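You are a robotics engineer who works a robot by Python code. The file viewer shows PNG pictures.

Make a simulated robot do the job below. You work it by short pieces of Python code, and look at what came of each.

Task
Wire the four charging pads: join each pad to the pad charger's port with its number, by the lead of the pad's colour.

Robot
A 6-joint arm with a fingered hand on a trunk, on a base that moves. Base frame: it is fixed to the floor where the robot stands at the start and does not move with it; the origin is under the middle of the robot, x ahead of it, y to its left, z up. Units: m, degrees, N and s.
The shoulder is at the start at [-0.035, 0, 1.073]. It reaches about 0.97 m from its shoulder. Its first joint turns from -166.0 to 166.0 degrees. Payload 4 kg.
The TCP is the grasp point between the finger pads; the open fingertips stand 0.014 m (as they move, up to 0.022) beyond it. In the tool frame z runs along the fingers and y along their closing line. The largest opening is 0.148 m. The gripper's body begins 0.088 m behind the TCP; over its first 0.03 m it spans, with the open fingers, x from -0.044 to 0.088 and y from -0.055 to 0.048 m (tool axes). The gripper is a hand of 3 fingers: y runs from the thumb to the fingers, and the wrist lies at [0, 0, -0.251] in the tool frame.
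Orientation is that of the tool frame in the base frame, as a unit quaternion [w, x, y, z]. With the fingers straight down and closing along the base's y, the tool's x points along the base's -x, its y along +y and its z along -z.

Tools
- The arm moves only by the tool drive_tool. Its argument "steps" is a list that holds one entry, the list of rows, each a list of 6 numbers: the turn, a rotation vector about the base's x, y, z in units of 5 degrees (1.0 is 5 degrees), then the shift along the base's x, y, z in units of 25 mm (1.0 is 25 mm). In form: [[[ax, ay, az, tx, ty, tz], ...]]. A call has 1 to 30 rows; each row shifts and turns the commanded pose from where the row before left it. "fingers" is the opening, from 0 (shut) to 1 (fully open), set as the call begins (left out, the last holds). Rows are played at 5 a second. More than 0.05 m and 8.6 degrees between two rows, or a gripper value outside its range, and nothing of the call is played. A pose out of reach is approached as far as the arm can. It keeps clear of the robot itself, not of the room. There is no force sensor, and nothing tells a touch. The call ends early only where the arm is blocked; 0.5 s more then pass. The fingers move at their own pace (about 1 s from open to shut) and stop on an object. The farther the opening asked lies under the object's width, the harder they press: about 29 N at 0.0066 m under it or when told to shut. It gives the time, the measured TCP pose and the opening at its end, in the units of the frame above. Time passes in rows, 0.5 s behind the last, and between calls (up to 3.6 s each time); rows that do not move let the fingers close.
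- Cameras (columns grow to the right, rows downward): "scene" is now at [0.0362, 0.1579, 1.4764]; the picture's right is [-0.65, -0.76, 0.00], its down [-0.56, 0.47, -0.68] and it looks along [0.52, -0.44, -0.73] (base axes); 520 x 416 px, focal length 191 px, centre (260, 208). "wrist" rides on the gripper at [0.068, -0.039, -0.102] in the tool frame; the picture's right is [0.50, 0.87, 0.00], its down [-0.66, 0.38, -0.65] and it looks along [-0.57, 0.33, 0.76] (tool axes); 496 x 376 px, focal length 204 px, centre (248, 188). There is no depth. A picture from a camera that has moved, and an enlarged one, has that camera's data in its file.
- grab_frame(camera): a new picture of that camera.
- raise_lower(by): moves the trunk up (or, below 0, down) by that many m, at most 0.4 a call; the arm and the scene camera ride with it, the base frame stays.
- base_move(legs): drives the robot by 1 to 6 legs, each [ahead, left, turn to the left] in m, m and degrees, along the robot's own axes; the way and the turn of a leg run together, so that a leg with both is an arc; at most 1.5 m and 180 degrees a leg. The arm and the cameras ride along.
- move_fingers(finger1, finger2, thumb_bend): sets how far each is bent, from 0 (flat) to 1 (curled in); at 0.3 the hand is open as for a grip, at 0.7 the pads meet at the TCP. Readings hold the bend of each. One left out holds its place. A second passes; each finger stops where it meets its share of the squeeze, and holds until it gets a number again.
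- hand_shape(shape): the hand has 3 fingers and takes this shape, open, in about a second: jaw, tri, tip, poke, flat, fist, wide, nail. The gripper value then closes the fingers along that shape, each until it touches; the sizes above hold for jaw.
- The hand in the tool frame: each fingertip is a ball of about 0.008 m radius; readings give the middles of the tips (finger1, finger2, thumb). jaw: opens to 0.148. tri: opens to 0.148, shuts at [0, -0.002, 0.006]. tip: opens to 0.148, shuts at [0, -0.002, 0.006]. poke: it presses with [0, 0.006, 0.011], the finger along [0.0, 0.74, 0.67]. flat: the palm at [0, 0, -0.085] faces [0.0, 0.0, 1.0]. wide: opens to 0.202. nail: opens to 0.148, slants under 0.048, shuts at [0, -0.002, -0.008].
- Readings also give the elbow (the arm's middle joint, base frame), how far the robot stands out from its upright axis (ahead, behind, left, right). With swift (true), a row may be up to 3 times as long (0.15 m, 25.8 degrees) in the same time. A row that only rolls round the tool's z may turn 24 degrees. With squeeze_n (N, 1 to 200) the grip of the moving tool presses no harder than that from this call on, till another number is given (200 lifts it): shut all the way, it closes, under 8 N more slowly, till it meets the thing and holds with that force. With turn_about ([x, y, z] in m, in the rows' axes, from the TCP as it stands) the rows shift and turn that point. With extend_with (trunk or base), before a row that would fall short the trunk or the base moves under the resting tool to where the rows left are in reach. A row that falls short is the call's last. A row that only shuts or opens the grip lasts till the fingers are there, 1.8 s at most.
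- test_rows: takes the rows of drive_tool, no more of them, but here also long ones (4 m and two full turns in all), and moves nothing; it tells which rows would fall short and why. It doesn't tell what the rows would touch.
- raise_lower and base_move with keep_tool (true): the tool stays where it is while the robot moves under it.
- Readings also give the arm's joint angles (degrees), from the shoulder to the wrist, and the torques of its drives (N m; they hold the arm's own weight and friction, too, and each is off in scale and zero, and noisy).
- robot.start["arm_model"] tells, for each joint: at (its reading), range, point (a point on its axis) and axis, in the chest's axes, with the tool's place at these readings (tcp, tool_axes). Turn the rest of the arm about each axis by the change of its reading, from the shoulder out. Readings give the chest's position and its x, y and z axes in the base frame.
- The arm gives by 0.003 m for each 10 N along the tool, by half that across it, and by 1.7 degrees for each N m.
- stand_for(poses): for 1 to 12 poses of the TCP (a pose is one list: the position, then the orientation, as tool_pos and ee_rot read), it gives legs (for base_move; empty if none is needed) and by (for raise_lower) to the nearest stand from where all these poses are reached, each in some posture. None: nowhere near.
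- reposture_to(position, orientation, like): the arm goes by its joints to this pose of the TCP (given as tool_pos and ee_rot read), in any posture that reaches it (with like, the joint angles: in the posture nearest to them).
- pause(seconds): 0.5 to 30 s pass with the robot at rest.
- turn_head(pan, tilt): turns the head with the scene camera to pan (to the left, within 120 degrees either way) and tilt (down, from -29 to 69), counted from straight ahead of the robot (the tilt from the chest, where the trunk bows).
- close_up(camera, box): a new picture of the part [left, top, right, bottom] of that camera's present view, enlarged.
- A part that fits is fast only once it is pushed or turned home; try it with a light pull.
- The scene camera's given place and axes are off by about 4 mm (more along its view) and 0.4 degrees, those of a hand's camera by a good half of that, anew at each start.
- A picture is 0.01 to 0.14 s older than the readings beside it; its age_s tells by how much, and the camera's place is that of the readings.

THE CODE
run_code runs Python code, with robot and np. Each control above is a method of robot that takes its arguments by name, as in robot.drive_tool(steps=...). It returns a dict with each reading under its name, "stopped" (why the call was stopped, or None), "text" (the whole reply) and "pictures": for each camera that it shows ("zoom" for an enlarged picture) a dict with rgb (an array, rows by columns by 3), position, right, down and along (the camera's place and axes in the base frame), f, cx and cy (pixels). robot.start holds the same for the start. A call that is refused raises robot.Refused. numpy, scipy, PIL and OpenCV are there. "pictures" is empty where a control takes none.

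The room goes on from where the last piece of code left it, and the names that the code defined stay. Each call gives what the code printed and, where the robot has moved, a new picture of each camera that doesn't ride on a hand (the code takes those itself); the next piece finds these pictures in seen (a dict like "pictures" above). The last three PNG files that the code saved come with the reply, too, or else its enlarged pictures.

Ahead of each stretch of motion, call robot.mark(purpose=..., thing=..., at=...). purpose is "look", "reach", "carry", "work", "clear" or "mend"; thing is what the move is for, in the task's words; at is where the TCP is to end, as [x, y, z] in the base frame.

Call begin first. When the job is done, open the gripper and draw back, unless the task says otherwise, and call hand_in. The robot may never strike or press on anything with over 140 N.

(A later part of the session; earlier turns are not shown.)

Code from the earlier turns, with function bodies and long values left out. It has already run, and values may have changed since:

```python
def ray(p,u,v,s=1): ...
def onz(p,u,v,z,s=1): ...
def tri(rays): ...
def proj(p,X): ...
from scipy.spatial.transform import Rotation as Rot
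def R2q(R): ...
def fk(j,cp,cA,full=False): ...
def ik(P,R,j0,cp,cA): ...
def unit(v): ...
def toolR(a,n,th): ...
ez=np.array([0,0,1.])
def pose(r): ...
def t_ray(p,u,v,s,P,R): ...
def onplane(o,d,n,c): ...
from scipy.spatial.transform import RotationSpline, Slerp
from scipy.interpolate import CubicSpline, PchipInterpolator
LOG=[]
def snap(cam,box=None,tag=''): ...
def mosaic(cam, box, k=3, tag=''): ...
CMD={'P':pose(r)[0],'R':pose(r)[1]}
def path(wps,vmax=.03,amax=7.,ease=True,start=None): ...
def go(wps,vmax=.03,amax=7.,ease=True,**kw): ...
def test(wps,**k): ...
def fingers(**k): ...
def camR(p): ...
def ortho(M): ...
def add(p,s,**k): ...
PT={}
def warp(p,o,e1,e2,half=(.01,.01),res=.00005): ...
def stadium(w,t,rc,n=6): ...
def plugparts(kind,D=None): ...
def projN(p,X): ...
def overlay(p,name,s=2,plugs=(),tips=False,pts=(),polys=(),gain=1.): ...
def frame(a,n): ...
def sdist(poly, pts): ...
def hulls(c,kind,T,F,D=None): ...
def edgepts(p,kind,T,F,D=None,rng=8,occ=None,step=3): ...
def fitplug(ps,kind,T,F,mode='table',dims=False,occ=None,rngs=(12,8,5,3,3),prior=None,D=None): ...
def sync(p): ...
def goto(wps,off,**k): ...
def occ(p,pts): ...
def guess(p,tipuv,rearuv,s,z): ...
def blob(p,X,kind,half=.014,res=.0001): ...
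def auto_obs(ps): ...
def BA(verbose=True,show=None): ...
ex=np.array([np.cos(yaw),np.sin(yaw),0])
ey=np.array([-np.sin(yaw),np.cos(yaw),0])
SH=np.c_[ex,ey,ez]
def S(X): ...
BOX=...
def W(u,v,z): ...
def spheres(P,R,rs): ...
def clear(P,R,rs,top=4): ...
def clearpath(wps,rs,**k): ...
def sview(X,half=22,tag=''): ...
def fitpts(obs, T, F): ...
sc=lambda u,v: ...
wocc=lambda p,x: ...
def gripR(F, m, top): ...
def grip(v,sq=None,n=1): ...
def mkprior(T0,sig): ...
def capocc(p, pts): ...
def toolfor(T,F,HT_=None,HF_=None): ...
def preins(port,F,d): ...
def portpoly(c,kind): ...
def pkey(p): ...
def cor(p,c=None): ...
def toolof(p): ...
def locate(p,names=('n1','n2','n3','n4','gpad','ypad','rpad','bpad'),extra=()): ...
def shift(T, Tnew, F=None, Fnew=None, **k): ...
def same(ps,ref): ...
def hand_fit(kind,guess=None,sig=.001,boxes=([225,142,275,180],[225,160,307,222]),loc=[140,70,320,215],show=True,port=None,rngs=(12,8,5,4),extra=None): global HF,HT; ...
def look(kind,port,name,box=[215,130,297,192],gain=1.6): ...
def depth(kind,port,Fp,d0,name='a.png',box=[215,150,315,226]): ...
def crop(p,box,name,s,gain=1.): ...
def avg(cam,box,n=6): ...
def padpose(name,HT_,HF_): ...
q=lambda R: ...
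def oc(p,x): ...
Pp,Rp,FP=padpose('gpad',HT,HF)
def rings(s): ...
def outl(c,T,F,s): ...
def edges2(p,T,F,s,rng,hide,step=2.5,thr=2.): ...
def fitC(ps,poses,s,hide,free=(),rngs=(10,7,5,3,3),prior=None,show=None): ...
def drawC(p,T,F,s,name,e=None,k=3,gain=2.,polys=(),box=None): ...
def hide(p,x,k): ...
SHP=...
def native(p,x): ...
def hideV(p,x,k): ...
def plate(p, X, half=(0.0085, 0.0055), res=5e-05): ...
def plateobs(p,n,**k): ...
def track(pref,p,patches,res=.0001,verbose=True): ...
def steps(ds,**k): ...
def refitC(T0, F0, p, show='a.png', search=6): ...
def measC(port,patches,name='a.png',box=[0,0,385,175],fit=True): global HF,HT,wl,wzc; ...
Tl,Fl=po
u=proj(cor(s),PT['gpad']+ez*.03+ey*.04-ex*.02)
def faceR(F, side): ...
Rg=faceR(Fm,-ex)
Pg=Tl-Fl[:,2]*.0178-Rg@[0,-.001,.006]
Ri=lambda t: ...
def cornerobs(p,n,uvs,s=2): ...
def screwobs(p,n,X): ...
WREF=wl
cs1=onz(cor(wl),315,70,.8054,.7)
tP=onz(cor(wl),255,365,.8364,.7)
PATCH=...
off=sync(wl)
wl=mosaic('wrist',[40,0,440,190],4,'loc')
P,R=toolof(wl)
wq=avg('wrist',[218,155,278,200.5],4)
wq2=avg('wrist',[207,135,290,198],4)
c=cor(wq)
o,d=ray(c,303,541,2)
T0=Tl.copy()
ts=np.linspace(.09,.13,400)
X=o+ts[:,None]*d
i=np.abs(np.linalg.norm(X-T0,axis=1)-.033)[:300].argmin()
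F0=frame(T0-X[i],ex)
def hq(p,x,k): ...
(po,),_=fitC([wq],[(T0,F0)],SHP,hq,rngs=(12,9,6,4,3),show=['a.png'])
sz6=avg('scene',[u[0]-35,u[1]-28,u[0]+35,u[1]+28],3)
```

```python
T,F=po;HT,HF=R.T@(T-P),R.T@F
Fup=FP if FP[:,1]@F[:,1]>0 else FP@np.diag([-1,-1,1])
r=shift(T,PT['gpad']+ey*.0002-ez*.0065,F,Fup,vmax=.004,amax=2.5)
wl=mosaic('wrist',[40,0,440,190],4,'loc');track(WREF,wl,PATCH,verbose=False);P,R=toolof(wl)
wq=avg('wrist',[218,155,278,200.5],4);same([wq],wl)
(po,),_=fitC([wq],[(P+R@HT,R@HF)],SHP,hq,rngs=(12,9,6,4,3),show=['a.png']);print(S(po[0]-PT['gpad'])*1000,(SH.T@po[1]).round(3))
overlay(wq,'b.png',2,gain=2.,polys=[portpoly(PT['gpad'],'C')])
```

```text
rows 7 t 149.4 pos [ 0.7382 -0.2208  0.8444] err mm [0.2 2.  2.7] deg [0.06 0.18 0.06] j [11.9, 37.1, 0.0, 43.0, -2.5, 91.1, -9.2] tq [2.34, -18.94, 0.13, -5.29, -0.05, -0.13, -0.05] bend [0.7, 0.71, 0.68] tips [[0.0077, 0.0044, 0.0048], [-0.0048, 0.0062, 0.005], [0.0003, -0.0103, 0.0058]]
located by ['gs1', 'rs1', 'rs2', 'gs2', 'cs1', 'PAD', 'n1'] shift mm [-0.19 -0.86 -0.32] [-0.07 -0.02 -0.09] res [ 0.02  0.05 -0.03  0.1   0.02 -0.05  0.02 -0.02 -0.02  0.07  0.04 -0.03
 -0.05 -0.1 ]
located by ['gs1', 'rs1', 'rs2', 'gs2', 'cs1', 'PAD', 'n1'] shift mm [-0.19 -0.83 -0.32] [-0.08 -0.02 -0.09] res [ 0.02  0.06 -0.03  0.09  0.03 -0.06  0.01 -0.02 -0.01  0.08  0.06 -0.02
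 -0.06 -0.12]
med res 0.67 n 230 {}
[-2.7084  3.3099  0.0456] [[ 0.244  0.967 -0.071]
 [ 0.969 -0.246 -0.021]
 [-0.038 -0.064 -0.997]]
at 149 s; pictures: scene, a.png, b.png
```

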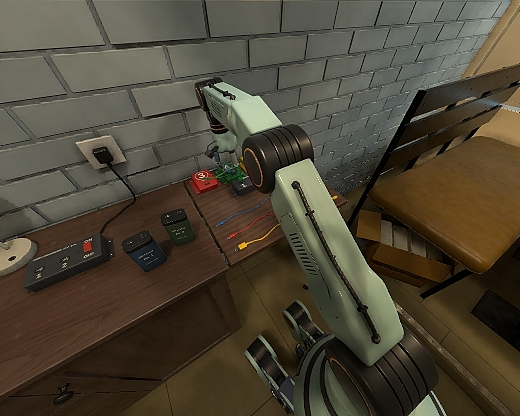

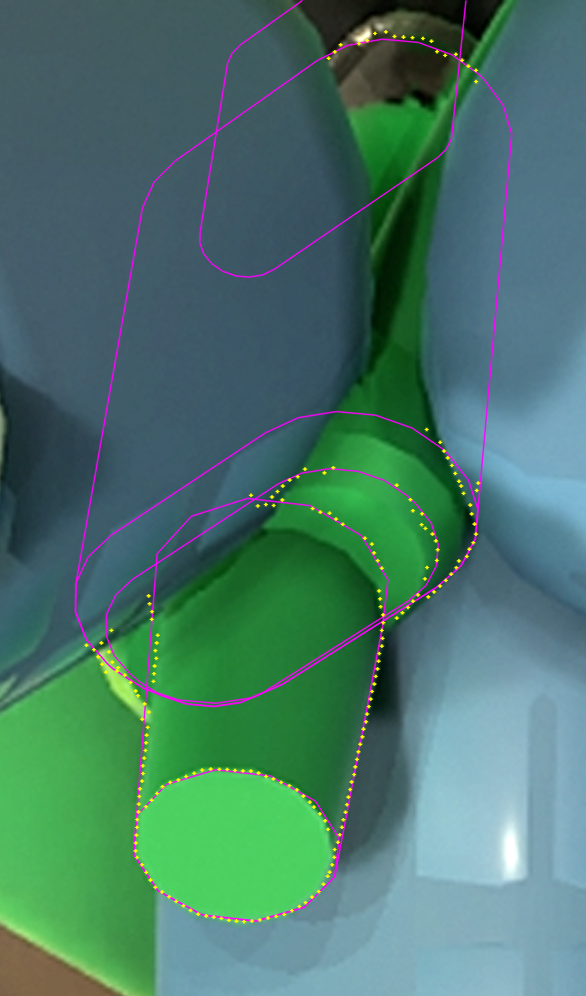

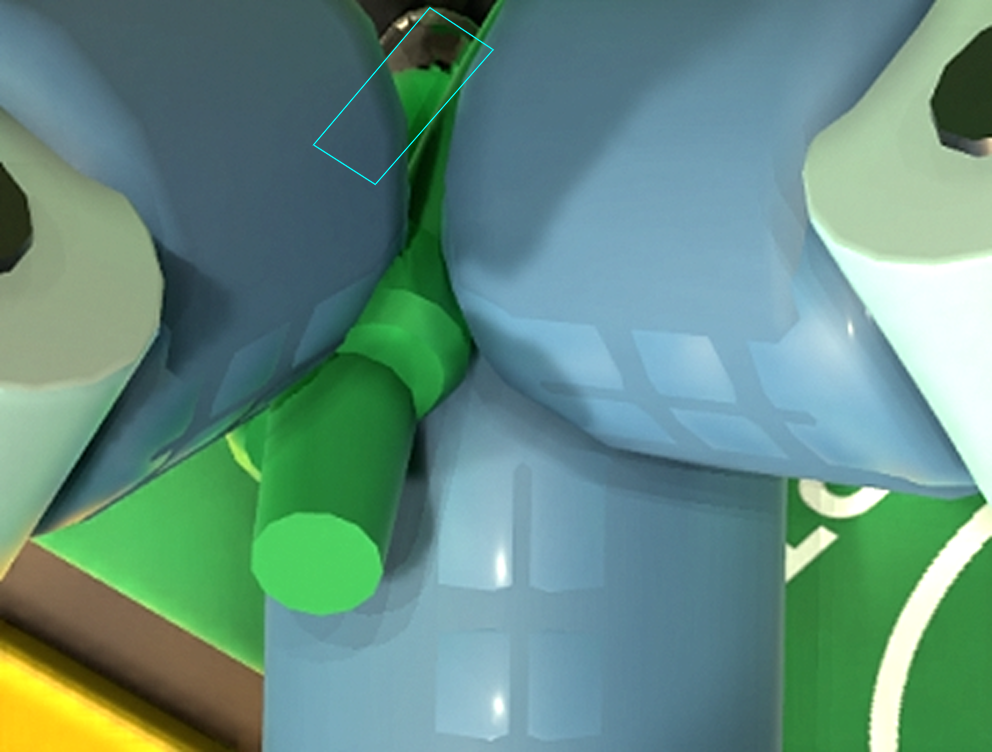

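```python
def hq(p,x,k):
    y=x*2
    return (k=='metal')|(y[:,0]<np.interp(y[:,1],[0,110,220,320,400,440],[365,405,410,360,262,200])+6)|(y[:,0]>np.interp(y[:,1],[0,100,200,300,380],[490,445,440,455,500])-6)|((y[:,1]<280)&(y[:,1]>85))|(y[:,1]<50)
o,d=ray(cor(wq),317,563,2)
for dep in (2,3,4,5):
    T0=PT['gpad']-ez*dep*1e-3;ts=np.linspace(.10,.135,700);X=o+ts[:,None]*d;e_=np.linalg.norm(X-T0,axis=1)-.033;i=np.where((e_[:-1]>0)&(e_[1:]<=0))[0][0];F0=frame(T0-X[i],ex);print(dep,SH.T@F0[:,2])
T0=PT['gpad']-ez*.003;i=np.where((lambda e_:(e_[:-1]>0)&(e_[1:]<=0))(np.linalg.norm(X-T0,axis=1)-.033))[0][0];F0=frame(T0-X[i],ex)
(po,),_=fitC([wq],[(T0,F0)],SHP,hq,rngs=(8,6,4,3),show=['a.png'],prior=lambda i,T,F:np.tile((T-PT['gpad'])[:2]/.0006,6));print(S(po[0]-PT['gpad'])*1000,(SH.T@po[1]).round(3))
```

```text
2 [-0.0103 -0.0681 -0.9976]
3 [-0.0208 -0.0432 -0.9989]
4 [-0.0317 -0.0173 -0.9993]
5 [-0.043   0.0096 -0.999 ]
med res 0.34 n 261 {}
[ 0.0002 -1.0261 -3.2118] [[ 0.086  0.996 -0.024]
 [ 0.994 -0.088 -0.067]
 [-0.068 -0.018 -0.997]]
at 149 s; pictures: a.png
```

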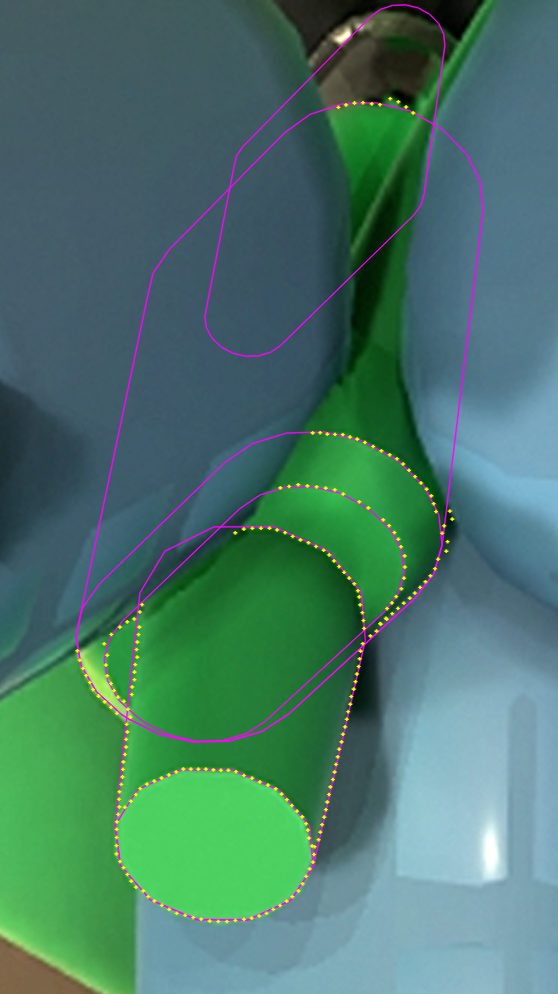

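```python
for k in SHP:
    if k!='ph': SHP[k]*=.99
c=cor(wq)['position'];T,F=c+(po[0]-c)*.99,po[1];HT,HF=R.T@(T-P),R.T@F;print(S(T-PT['gpad'])*1000)
r=shift(T,np.r_[PT['gpad'][:2],T[2]-.0035],F,Fup,vmax=.002,amax=2.5,fingers=0,squeeze_n=8)
wl=mosaic('wrist',[40,0,440,190],4,'loc');track(WREF,wl,PATCH,verbose=False);P,R=toolof(wl)
wq=avg('wrist',[218,155,278,200.5],4);same([wq],wl)
o_=ray(cor(wq),0,0)
T0=PT['gpad']-ez*.003
(po,),_=fitC([wq],[(T0,Fup)],SHP,hq,rngs=(14,10,8,6,4,3),show=['a.png'],prior=lambda i,T,F:np.tile((T-PT['gpad'])[:2]/.0006,6));print(S(po[0]-PT['gpad'])*1000,(SH.T@po[1]).round(3))
overlay(wq,'b.png',2,gain=2.,polys=[portpoly(PT['gpad'],'C')])
```

```text
[-0.3105 -0.2473 -2.0127]
rows 3 t 150.4 pos [ 0.7375 -0.2226  0.8425] err mm [0.1 1.1 3.9] deg [-0.11  0.15 -0.15] j [13.5, 35.2, 0.0, 46.6, 1.3, 87.8, -15.9] tq [1.58, -17.09, 0.03, -5.04, -0.18, -0.19, -0.03] bend [0.7, 0.71, 0.68] tips [[0.0069, 0.0048, 0.0053], [-0.0048, 0.0062, 0.005], [0.0003, -0.0103, 0.0058]]
located by ['gs1', 'rs1', 'rs2', 'gs2', 'cs1', 'PAD', 'n1'] shift mm [-0.32  0.08 -0.25] [-0.04 -0.03 -0.11] res [ 0.    0.06 -0.06  0.12  0.02 -0.02  0.03 -0.02 -0.07 -0.01  0.11  0.
 -0.02 -0.1 ]
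located by ['gs1', 'rs1', 'rs2', 'gs2', 'cs1', 'PAD', 'n1'] shift mm [-0.31  0.09 -0.24] [-0.05 -0.02 -0.12] res [-0.01  0.08 -0.07  0.12  0.02 -0.03  0.03 -0.02 -0.05 -0.02  0.11  0.01
 -0.02 -0.11]
med res 0.38 n 288 {}
[-0.3454 -0.3054 -2.4013] [[ 0.016  0.999 -0.032]
 [ 1.    -0.017 -0.011]
 [-0.012 -0.032 -0.999]]
at 150 s; pictures: scene, a.png, b.png
```

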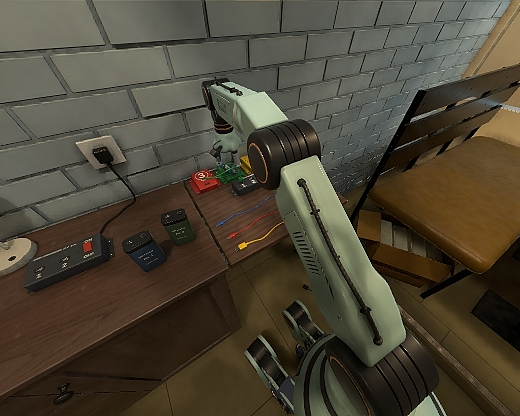

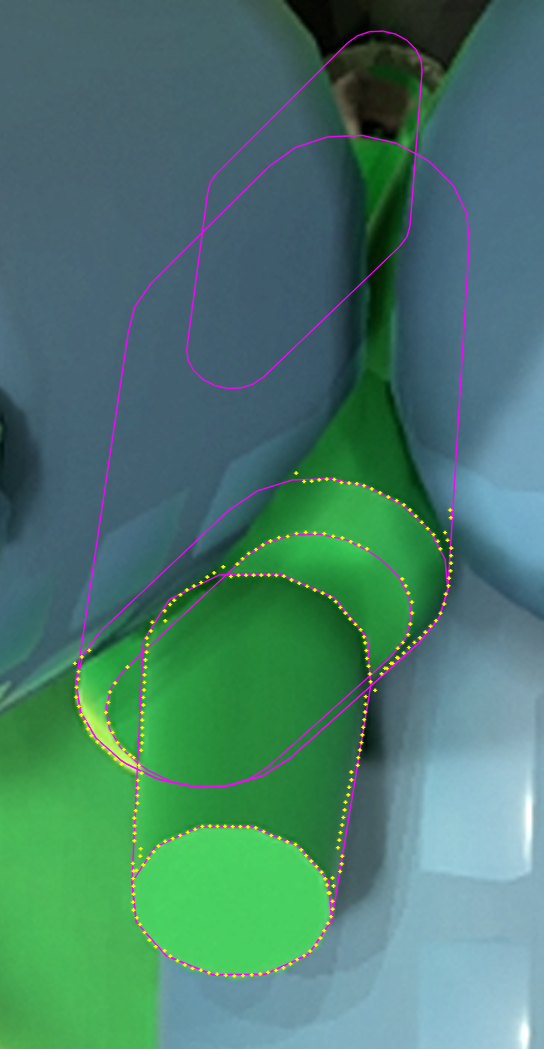

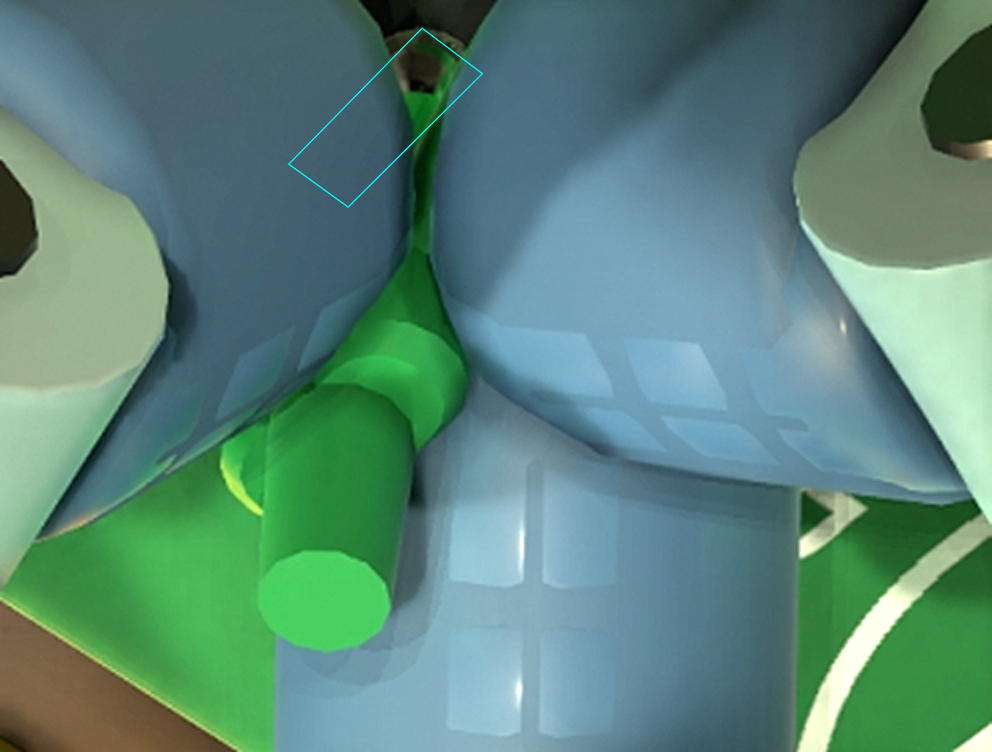

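```python
steps([-ex*.0004-ez*.001,-ez*.0012,-ez*.0012],fingers=0,squeeze_n=11)
def meas2(dep=.003,B=[218,155,278,200.5],hide=None,F0=None):
    global wl,wq,P,R,po
    wl=mosaic('wrist',[40,0,440,190],4,'loc');track(WREF,wl,PATCH,verbose=False);P,R=toolof(wl)
    wq=avg('wrist',B,4);same([wq],wl)
    (po,),_=fitC([wq],[(PORT-ez*dep,Fup if F0 is None else F0)],SHP,hide or hq,rngs=(14,10,8,6,4,3),show=['a.png'],prior=lambda i,T,F:np.tile((T-PORT)[:2]/.0006,6));print(S(po[0]-PORT)*1000,(SH.T@po[1]).round(3).tolist())
    print('fingertips in plug frame',[(po[1].T@(P+R@t-po[0])*1000).round(1) for t in wq['tips']])
    overlay(wq,'b.png',2,gain=2.,polys=[portpoly(PORT,'C')])
PORT=PT['gpad'];meas2()
```

```text
None t 151.1 [0.7367, -0.2203, 0.8419] tq [1.88, -14.93, 0.08, -3.24, -0.16, -0.26, 0.03] tips [[0.0069, 0.0048, 0.0053], [-0.0032, 0.0063, 0.0053], [0.0, -0.0093, 0.0063]]
located by ['gs1', 'rs1', 'rs2', 'gs2', 'cs1', 'PAD', 'n1'] shift mm [ 0.7  -0.25  1.3 ] [-0.09  0.01 -0.17] res [ 0.04  0.06 -0.07  0.11  0.02 -0.05 -0.02  0.   -0.04  0.02  0.14  0.06
 -0.06 -0.16]
located by ['gs1', 'rs1', 'rs2', 'gs2', 'cs1', 'PAD', 'n1'] shift mm [ 0.68 -0.31  1.28] [-0.08 -0.   -0.16] res [ 0.04  0.06 -0.06  0.13  0.02 -0.05 -0.   -0.01 -0.05  0.01  0.12  0.04
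 -0.04 -0.14]
med res 0.38 n 318 {}
[-0.3793 -0.3687 -3.022 ] [[-0.001, 1.0, -0.006], [0.999, 0.001, -0.053], [-0.053, -0.006, -0.999]]
fingertips in plug frame [array([ 11.2,   5.8, -14.8]), array([  1.5,   9.1, -14.4]), array([  1.9,  -6.8, -14.3])]
at 151 s; pictures: scene, a.png, b.png
```

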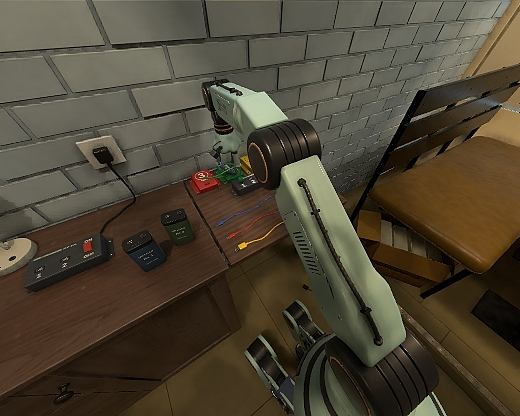

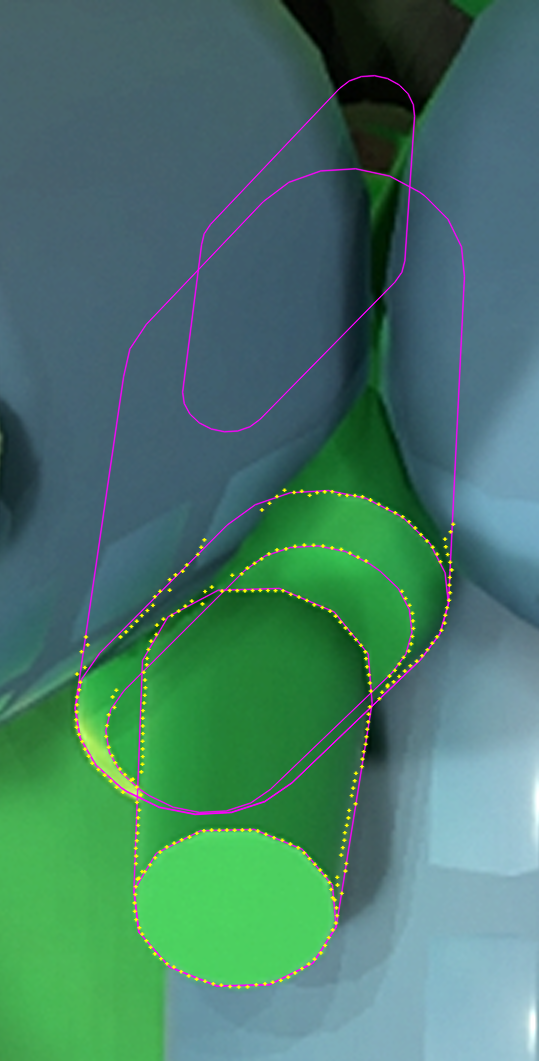

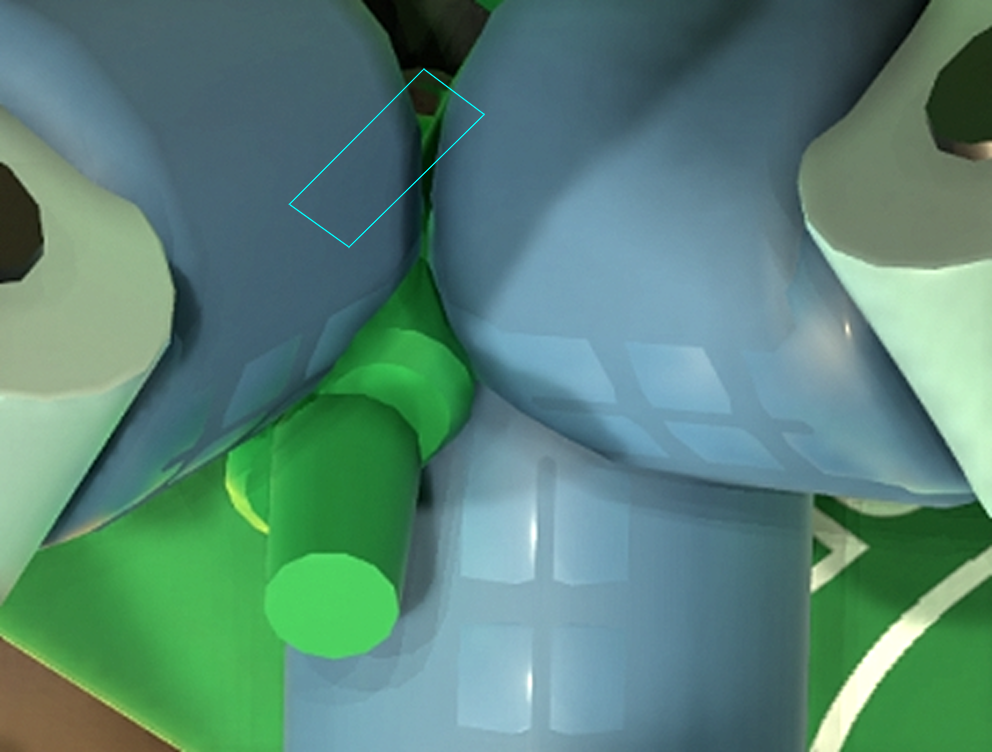

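```python
steps([ez*.002,ez*.0025])
off=sync(wl);off=(off[0]+ez*.0045,off[1])
yv=unit(ex*.5+ey*.866);RT=np.c_[np.cross(yv,-ez),yv,-ez]
Pg=PORT-ex*.0011+ez*(-.003+.0192+.006)
R0=R.copy();sl=Slerp([0,1],Rot.from_matrix([R0,RT]));Ri=lambda t:sl(t).as_matrix()
print('offset',off[0]*1000)
wps=[(Pg+ez*.022+ey*.002,Ri(0)),(Pg+ez*.027,Ri(.5)),(Pg+ez*.024,RT),(Pg+ez*.016,RT)]
r=goto(wps,(off[0],np.eye(3)),vmax=.012,amax=8,fingers=.125)
w=snap('wrist');wq=avg('wrist',[207,130,290,193],3);overlay(w,'a.png',2,gain=1.3,pts=[PT[k] for k in('gpad','rpad','ypad','n1','gs1','rs1','ys1','p1')]);overlay(wq,'b.png',2,[('C',PORT-ez*.003,FP)],gain=1.6,polys=[portpoly(PT['gpad'],'C')])
```

```text
None t 151.9 [0.7373, -0.222, 0.843] tq [2.2, -18.58, 0.06, -5.8, -0.2, -0.36, 0.02] tips [[0.0069, 0.0048, 0.0053], [-0.0032, 0.0063, 0.0053], [0.0, -0.0093, 0.0063]]
offset [ 1.3073 -2.4441  3.082 ]
rows 11 t 154.4 pos [ 0.7335 -0.2263  0.8655] err mm [0.5 1.  0. ] deg [-0.36  0.36  0.1 ] j [14.8, 30.9, 0.0, 50.8, 3.2, 84.9, -67.2] tq [1.48, -21.87, 0.16, -7.05, -0.04, -0.2, 0.04] bend [0.65, 0.65, 0.65] tips [[0.015, 0.0086, 0.0059], [-0.015, 0.0092, 0.0057], [0.0003, -0.0179, 0.0071]]
at 154 s; pictures: scene, a.png, b.png
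```

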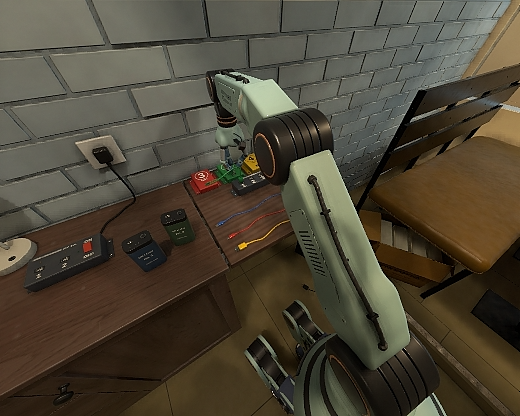

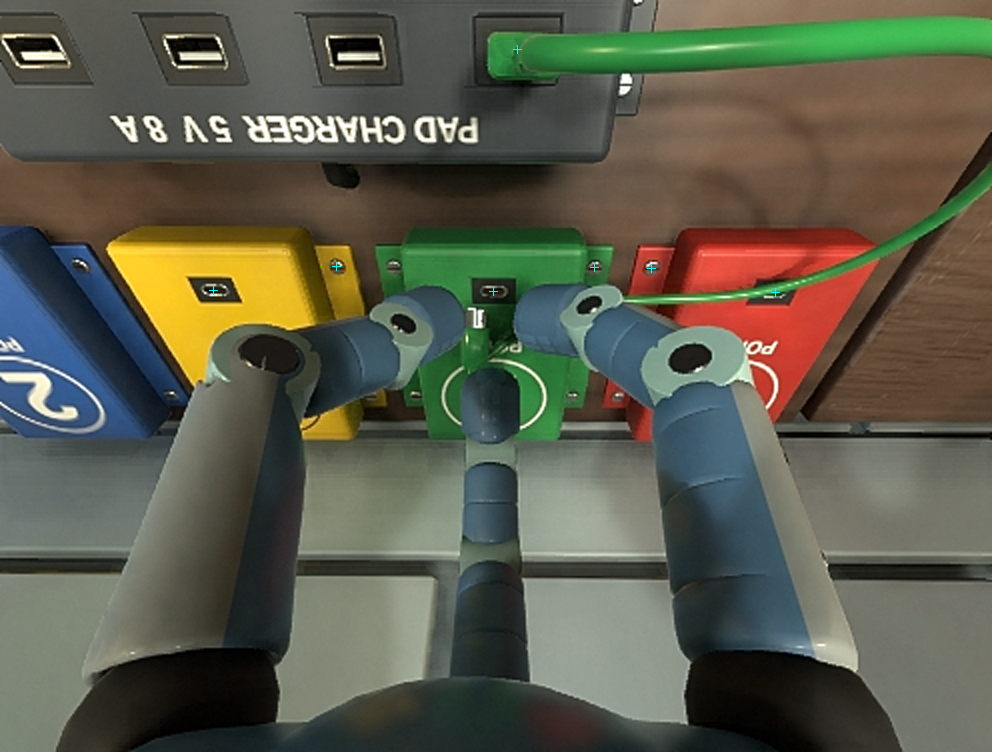

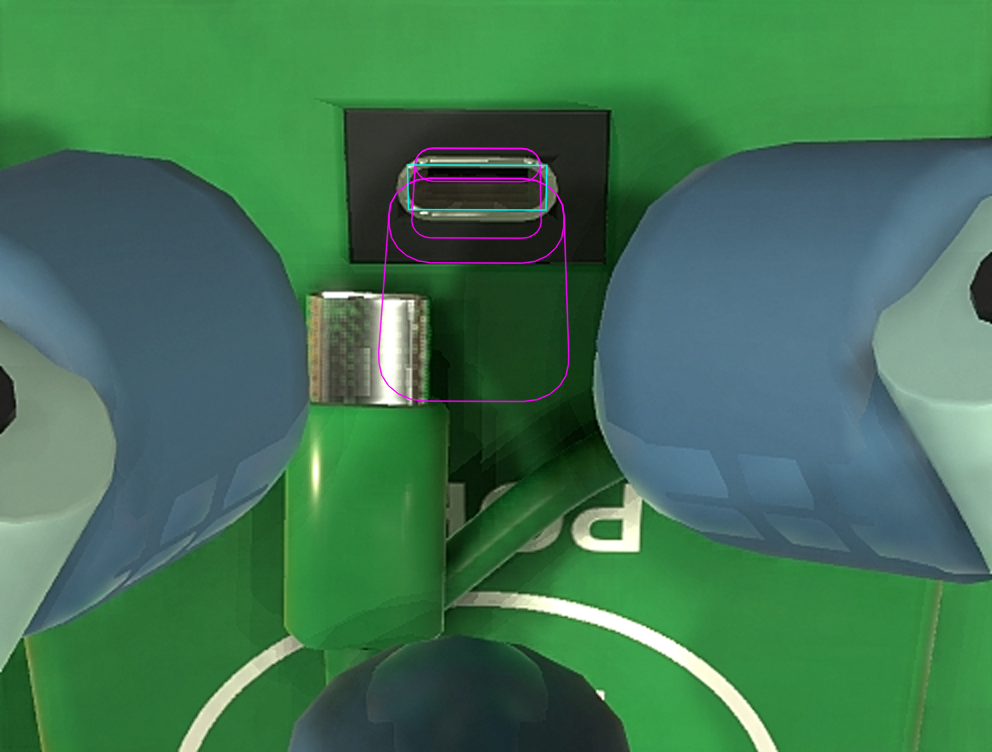

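```python
wl=mosaic('wrist',[0,0,496,215],3,'loc');ob=plateobs(wl,'gpad')+plateobs(wl,'ypad');locate(wl,names=(),extra=ob);same([w,wq],wl)
u0=proj(cor(w),PT['gpad']);pz=avg('wrist',[u0[0]-14,u0[1]-10.6,u0[0]+14,u0[1]+10.6],8);same([pz],wl)
overlay(pz,'a.png',2,gain=3.5,polys=[np.array([PT['gpad']+ex*.0016+ey*a-ez*d for a in(-.001,.001)]) for d in (0,.002,.004,.006)])
s=snap('scene');u=proj(cor(s),PT['gpad']+ez*.03+ey*.04-ex*.02);sz=avg('scene',[u[0]-35,u[1]-28,u[0]+35,u[1]+28],3);overlay(sz,'b.png',2,gain=1.4,pts=[PT['gpad'],PT['rpad'],PT['p2']])
overlay(wl,'c.png',.75,gain=1.2)
```

```text
plate off (v,u) mm [-0.01  0.04] size [16.77 10.95]
plate off (v,u) mm [0.66 0.17] size [16.72 11.  ]
located by ['gpad', 'gpad', 'gpad', 'gpad', 'ypad', 'ypad', 'ypad', 'ypad'] shift mm [-0.53  0.14  0.92] [-0.01  0.01 -0.06] res [ 0.13 -0.11 -0.03 -0.14 -0.06  0.19 -0.09  0.12  0.14 -0.01  0.11  0.02
 -0.07  0.04 -0.13 -0.1 ]
at 154 s; pictures: a.png, b.png, c.png
```

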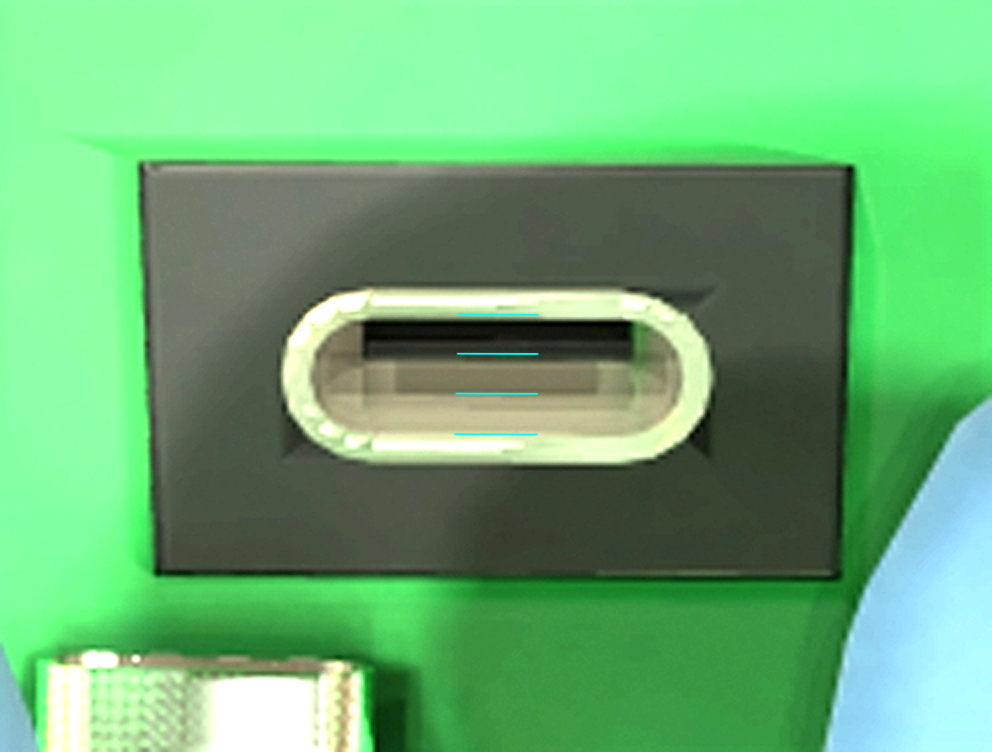

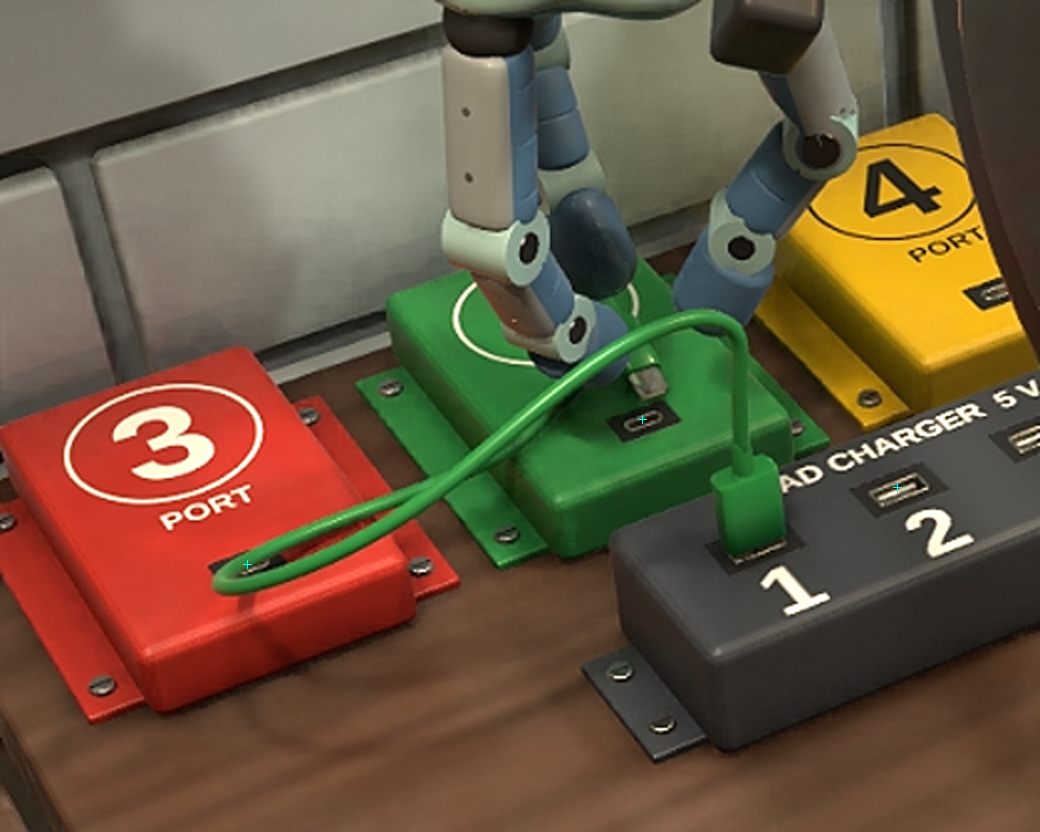

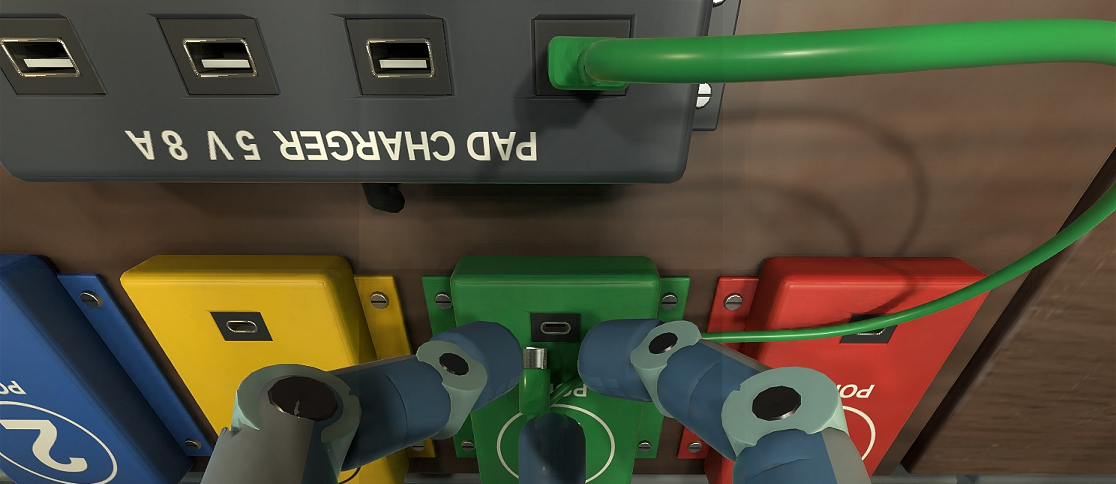

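```python
def polyrays(p,pts,s,n=12):
    pts=np.array(pts,float);t=np.linspace(0,len(pts)-1,(len(pts)-1)*n+1);q_=PchipInterpolator(np.arange(len(pts)),pts)(t);return [ray(cor(p),*x,s) for x in q_]
def cord3d(pa,A,sa,pb,B,sb):
    rb=polyrays(pb,B,sb,25);out=[]
    for a in A:
        ra=ray(cor(pa),*a,sa);c=[tri([ra,b]) for b in rb];i=int(np.argmin([e[1][0] for e in c]));out.append(c[i][0]);print(a,S(c[i][0]).round(4),round(c[i][1][0]*1000,2),i)
    return np.array(out)
print('scene check',proj(cor(sz),PT['gpad'])*2,proj(cor(sz),PT['rpad'])*2)
G=cord3d(wl,[(705,338),(750,338),(800,335),(850,328),(900,317),(950,297),(1000,270),(1050,238),(1100,202)],.75,sz,[(570,415),(540,438),(500,462),(430,490),(350,515),(300,535),(260,557),(230,575),(220,585)],2)
for uv in ((447,590),(520,528),(595,465),(615,455)):
    print(uv,S(onz(cor(wq),*uv,.8272,2)))
```

```text
scene check [642.4868 419.9871] [247.4965 564.192 ]
(705, 338) [ 0.7609 -0.0727  0.8226] 0.04 69
(750, 338) [ 0.7601 -0.0576  0.8239] 0.02 86
(800, 335) [ 0.7573 -0.0422  0.8267] 0.05 105
(850, 328) [ 0.7532 -0.0282  0.8292] 0.02 131
(900, 317) [ 0.7487 -0.0143  0.83  ] 0.02 163
(950, 297) [ 0.7389 -0.0078  0.8364] 0.0 182
(1000, 270) [ 0.7256 -0.0102  0.8488] 0.02 160
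(1050, 238) [ 0.714  -0.0141  0.8595] 0.02 142
(1100, 202) [ 0.7041 -0.0187  0.8688] 0.02 125
(447, 590) [ 0.7869 -0.1276  0.8272]
(520, 528) [ 0.7813 -0.1223  0.8272]
(595, 465) [ 0.7759 -0.1172  0.8272]
(615, 455) [ 0.775  -0.1159  0.8272]
at 154 s; pictures: none, as the robot has not moved
```

```python
U=cord3d(wl,[(600,62),(700,56),(800,52),(900,47),(1000,42),(1100,42)],.75,sz,[(742,450),(741,380),(735,338),(705,315),(660,325),(600,365),(520,425),(450,480),(400,520),(330,565),(260,588),(222,588)],2)
for uv in [(705,338),(750,338),(800,335),(850,328)]: print(uv,S(onz(cor(wl),*uv,.8265,.75)))
BOX['gA']=([.679,-.128,.836],[.689,-.111,.875])
for nm,Rr in (('now',RT),('RC',toolR(-ez,-ex,90))):
    Pc=W(.754,-.0715,.8305);print(nm,'camera',S(Pc+Rr@[.072,-.042,-.108]),clear(Pc,Rr,[.0105,.025,.0105] if nm=='now' else [.0105,.0105,.025]))
```

```text
(600, 62) [ 0.6816 -0.1189  0.8943] 0.0 43
(700, 56) [ 0.6806 -0.1098  0.9068] 0.03 79
(800, 52) [ 0.6803 -0.1004  0.9079] 0.09 100
(900, 47) [ 0.6799 -0.0896  0.9055] 0.08 118
(1000, 42) [ 0.6796 -0.0763  0.9006] 0.02 136
(1100, 42) [ 0.6797 -0.0594  0.8938] 0.06 157
(705, 338) [ 0.7586 -0.0741  0.8265]
(750, 338) [ 0.7586 -0.0588  0.8265]
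(800, 335) [ 0.7574 -0.0421  0.8265]
(850, 328) [ 0.7547 -0.0263  0.8265]
now camera [ 0.6706 -0.0719  0.9385] [(np.float64(1.5), 'cap0', 'rpad'), (np.float64(1.5), 'cap2', 'gpad'), (np.float64(4.1), 'tip2', 'gpad'), (np.float64(4.2), 'tip0', 'rpad')]
RC camera [0.712  0.0005 0.9385] [(np.float64(1.5), 'cap0', 'rpad'), (np.float64(1.5), 'cap1', 'gpad'), (np.float64(4.1), 'tip1', 'gpad'), (np.float64(4.2), 'tip0', 'rpad')]
at 154 s; pictures: none, as the robot has not moved
```

```python
Pc=W(.7522,-.0715,.831)
robot.mark(purpose='mend',thing='green lead, back to the edge by its cord',at=[float(x) for x in Pc])
off=sync(wl);print(off[0]*1000)
fingers(finger1=.683,finger2=.615,thumb_bend=.683)
r=goto([(Pc+ez*.03-ey*.02,RT),(Pc+ez*.017,RT)],off,vmax=.02)
wl=mosaic('wrist',[60,60,496,215],3,'loc');ob=plateobs(wl,'gpad')
for n in('gs1','rs1','rs3','ys1'):
    try: ob.append(screwobs(wl,n,PT[n]))
    except Exception: print(n,'no')
locate(wl,names=(),extra=ob[:4])
line=np.array([W(.7586,v,.8265) for v in(-.085,-.058)])
overlay(wl,'a.png',.8,gain=1.3,pts=[PT[k] for k in('gpad','rpad','gs1','rs1','rs3','ys1')],polys=[line])
P,R=toolof(wl);print([S(P+R@t).round(4) for t in wl['tips']])
```

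```text
[ 1.1295 -2.3662 -0.4485]
None t 155.3 pos [0.7335, -0.2263, 0.8656] bend [0.68, 0.61, 0.68] tips [[0.0101, 0.0061, 0.0051], [-0.0212, 0.0115, 0.0059], [0.0007, -0.0122, 0.0069]]
rows 3 t 156.3 pos [ 0.7378 -0.1718  0.8481] err mm [0.7 1.6 0.5] deg [-0.42  0.28  0.1 ] j [9.5, 29.1, 0.0, 56.6, 2.3, 80.5, -62.0] tq [2.04, -21.29, 0.23, -7.3, 0.07, -0.16, -0.06] bend [0.68, 0.61, 0.68] tips [[0.0101, 0.0061, 0.0051], [-0.0212, 0.0115, 0.0059], [0.0007, -0.0122, 0.0069]]
plate off (v,u) mm [-0.22 -0.3 ] size [16.93  8.7 ]
gs1 6.39; rs1 7.95; rs3 6.95; ys1 3.06; located by ['gpad', 'gpad', 'gpad', 'gpad'] shift mm [-3.19  1.81  4.25] [ 0.   -0.17  0.21] res [-0.03  0.81 -0.59 -0.98  0.04 -0.81  0.59  0.99]
[array([ 0.7441, -0.0603,  0.8483]), array([ 0.774 , -0.0711,  0.8476]), array([ 0.7432, -0.0809,  0.8465])]
at 156 s; pictures: scene, a.png
```

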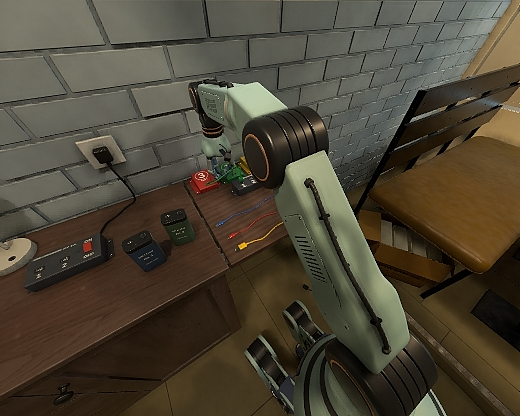

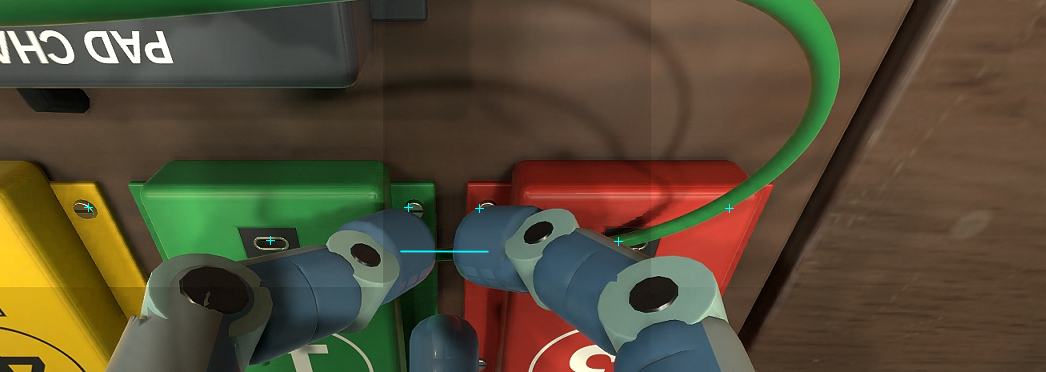

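```python
WREF=[p for p in LOG if p.get('tag')=='loc' and abs(p['t']-154.4)<.3][-1]
PATCH=[('ys1',PT['ys1'],(.0048,.0048)),('port',PT['gpad']-ex*.002-ey*.001,(.007,.004)),('PAD',W(.7005,-.1402,.8364),(.009,.004)),('rs3',PT['rs3'],(.004,.004)),('gs1',PT['gs1']-ex*.002,(.003,.003))]
track(WREF,wl,PATCH);P,R=toolof(wl);print([S(P+R@t).round(4) for t in wl['tips']])
wq=avg('wrist',[215,140,281,190],3);same([wq],wl)
overlay(wq,'a.png',2,gain=1.8,pts=[PT[k] for k in('gs1','rs1')],polys=[line])
```

```text
located by ['ys1', 'port', 'PAD', 'gs1'] shift mm [-0.9   0.23  0.3 ] [ 0.12  0.   -0.02] res [ 0.05 -0.04 -0.16  0.07  0.01  0.    0.09 -0.02]
located by ['ys1', 'port', 'PAD', 'gs1'] shift mm [-0.92  0.2   0.29] [ 0.12 -0.01 -0.  ] res [ 0.06 -0.04 -0.17  0.07  0.01 -0.    0.1  -0.02]
[('ys1', 0.78), ('port', 0.93), ('PAD', 0.99), ('rs3', 0.16, 'no'), ('gs1', 0.91)]
[array([ 0.7461, -0.062 ,  0.8441]), array([ 0.7759, -0.0729,  0.8433]), array([ 0.7451, -0.0826,  0.8423])]
at 156 s; pictures: a.png
```

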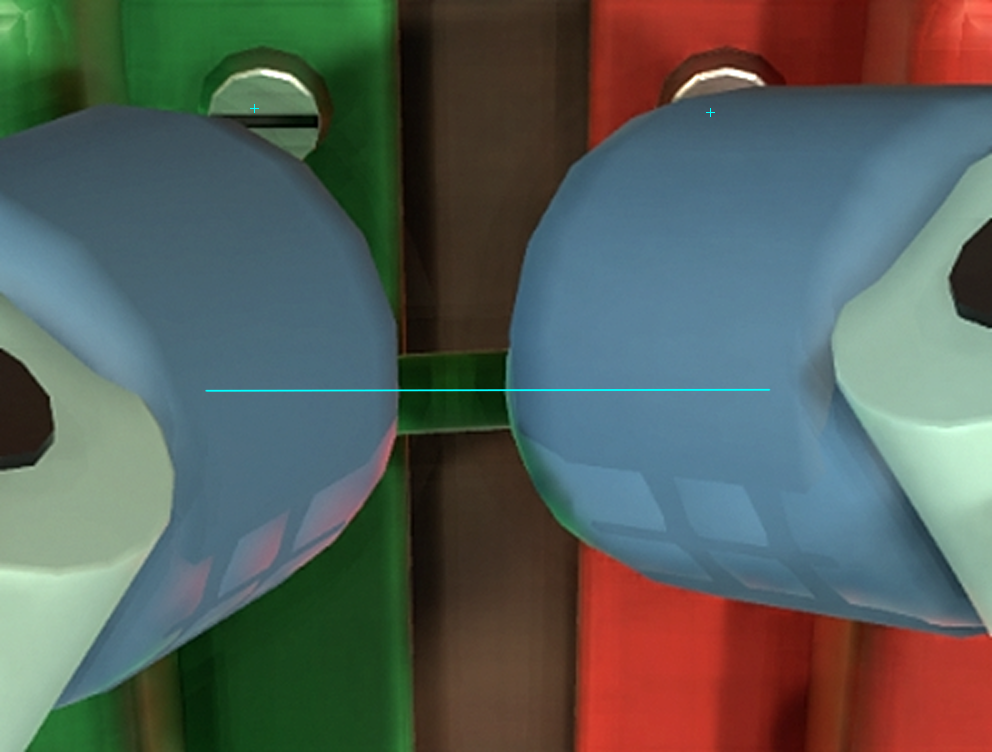

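```python
r=go([(CMD['P']-ez*.0185+ey*.0008+ex*.0005,CMD['R'])],vmax=.007)
steps([ex*.0015,ex*.0015,[0,0,0],[0,0,0]],fingers=0,squeeze_n=5)
wq=avg('wrist',[215,140,281,190],2);overlay(wq,'b.png',2,gain=1.8)
r=go([(CMD['P']+ez*.045,CMD['R'])],vmax=.012)
w=snap('wrist');overlay(w,'a.png',2,gain=1.3)
s=snap('scene');u=proj(cor(s),PT['gpad']+ez*.03+ey*.04-ex*.02);sz=avg('scene',[u[0]-35,u[1]-28,u[0]+35,u[1]+28],3);overlay(sz,'c.png',2,gain=1.4)
```

```text
rows 3 t 157.4 pos [ 0.7377 -0.1728  0.8296] err mm [ 0.  -0.1  0.5] deg [-0.42  0.28  0.1 ] j [9.4, 29.6, 0.0, 58.8, 2.4, 77.8, -62.0] tq [1.85, -21.48, 0.09, -6.83, -0.12, -0.18, 0.01] bend [0.68, 0.61, 0.68] tips [[0.0104, 0.0044, 0.0053], [-0.0212, 0.0115, 0.0059], [0.0007, -0.0119, 0.0061]]
None t 158.7 [0.7409, -0.1733, 0.8302] tq [1.24, -21.85, 0.15, -7.34, -0.01, -0.06, -0.02] tips [[0.0045, 0.0033, 0.0082], [-0.012, 0.0069, 0.0076], [0.0001, -0.0051, 0.008]]
rows 5 t 160.7 pos [ 0.7408 -0.1712  0.8743] err mm [0.1 1.9 0.2] deg [-0.42  0.28  0.1 ] j [9.5, 29.9, 0.0, 50.8, 2.4, 85.5, -61.8] tq [1.67, -21.0, 0.17, -7.39, -0.01, -0.03, -0.01] bend [0.69, 0.67, 0.7] tips [[0.0042, 0.0058, 0.0093], [-0.012, 0.0069, 0.0076], [-0.0002, -0.0039, 0.0084]]
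at 161 s; pictures: scene, b.png, a.png, c.png
```

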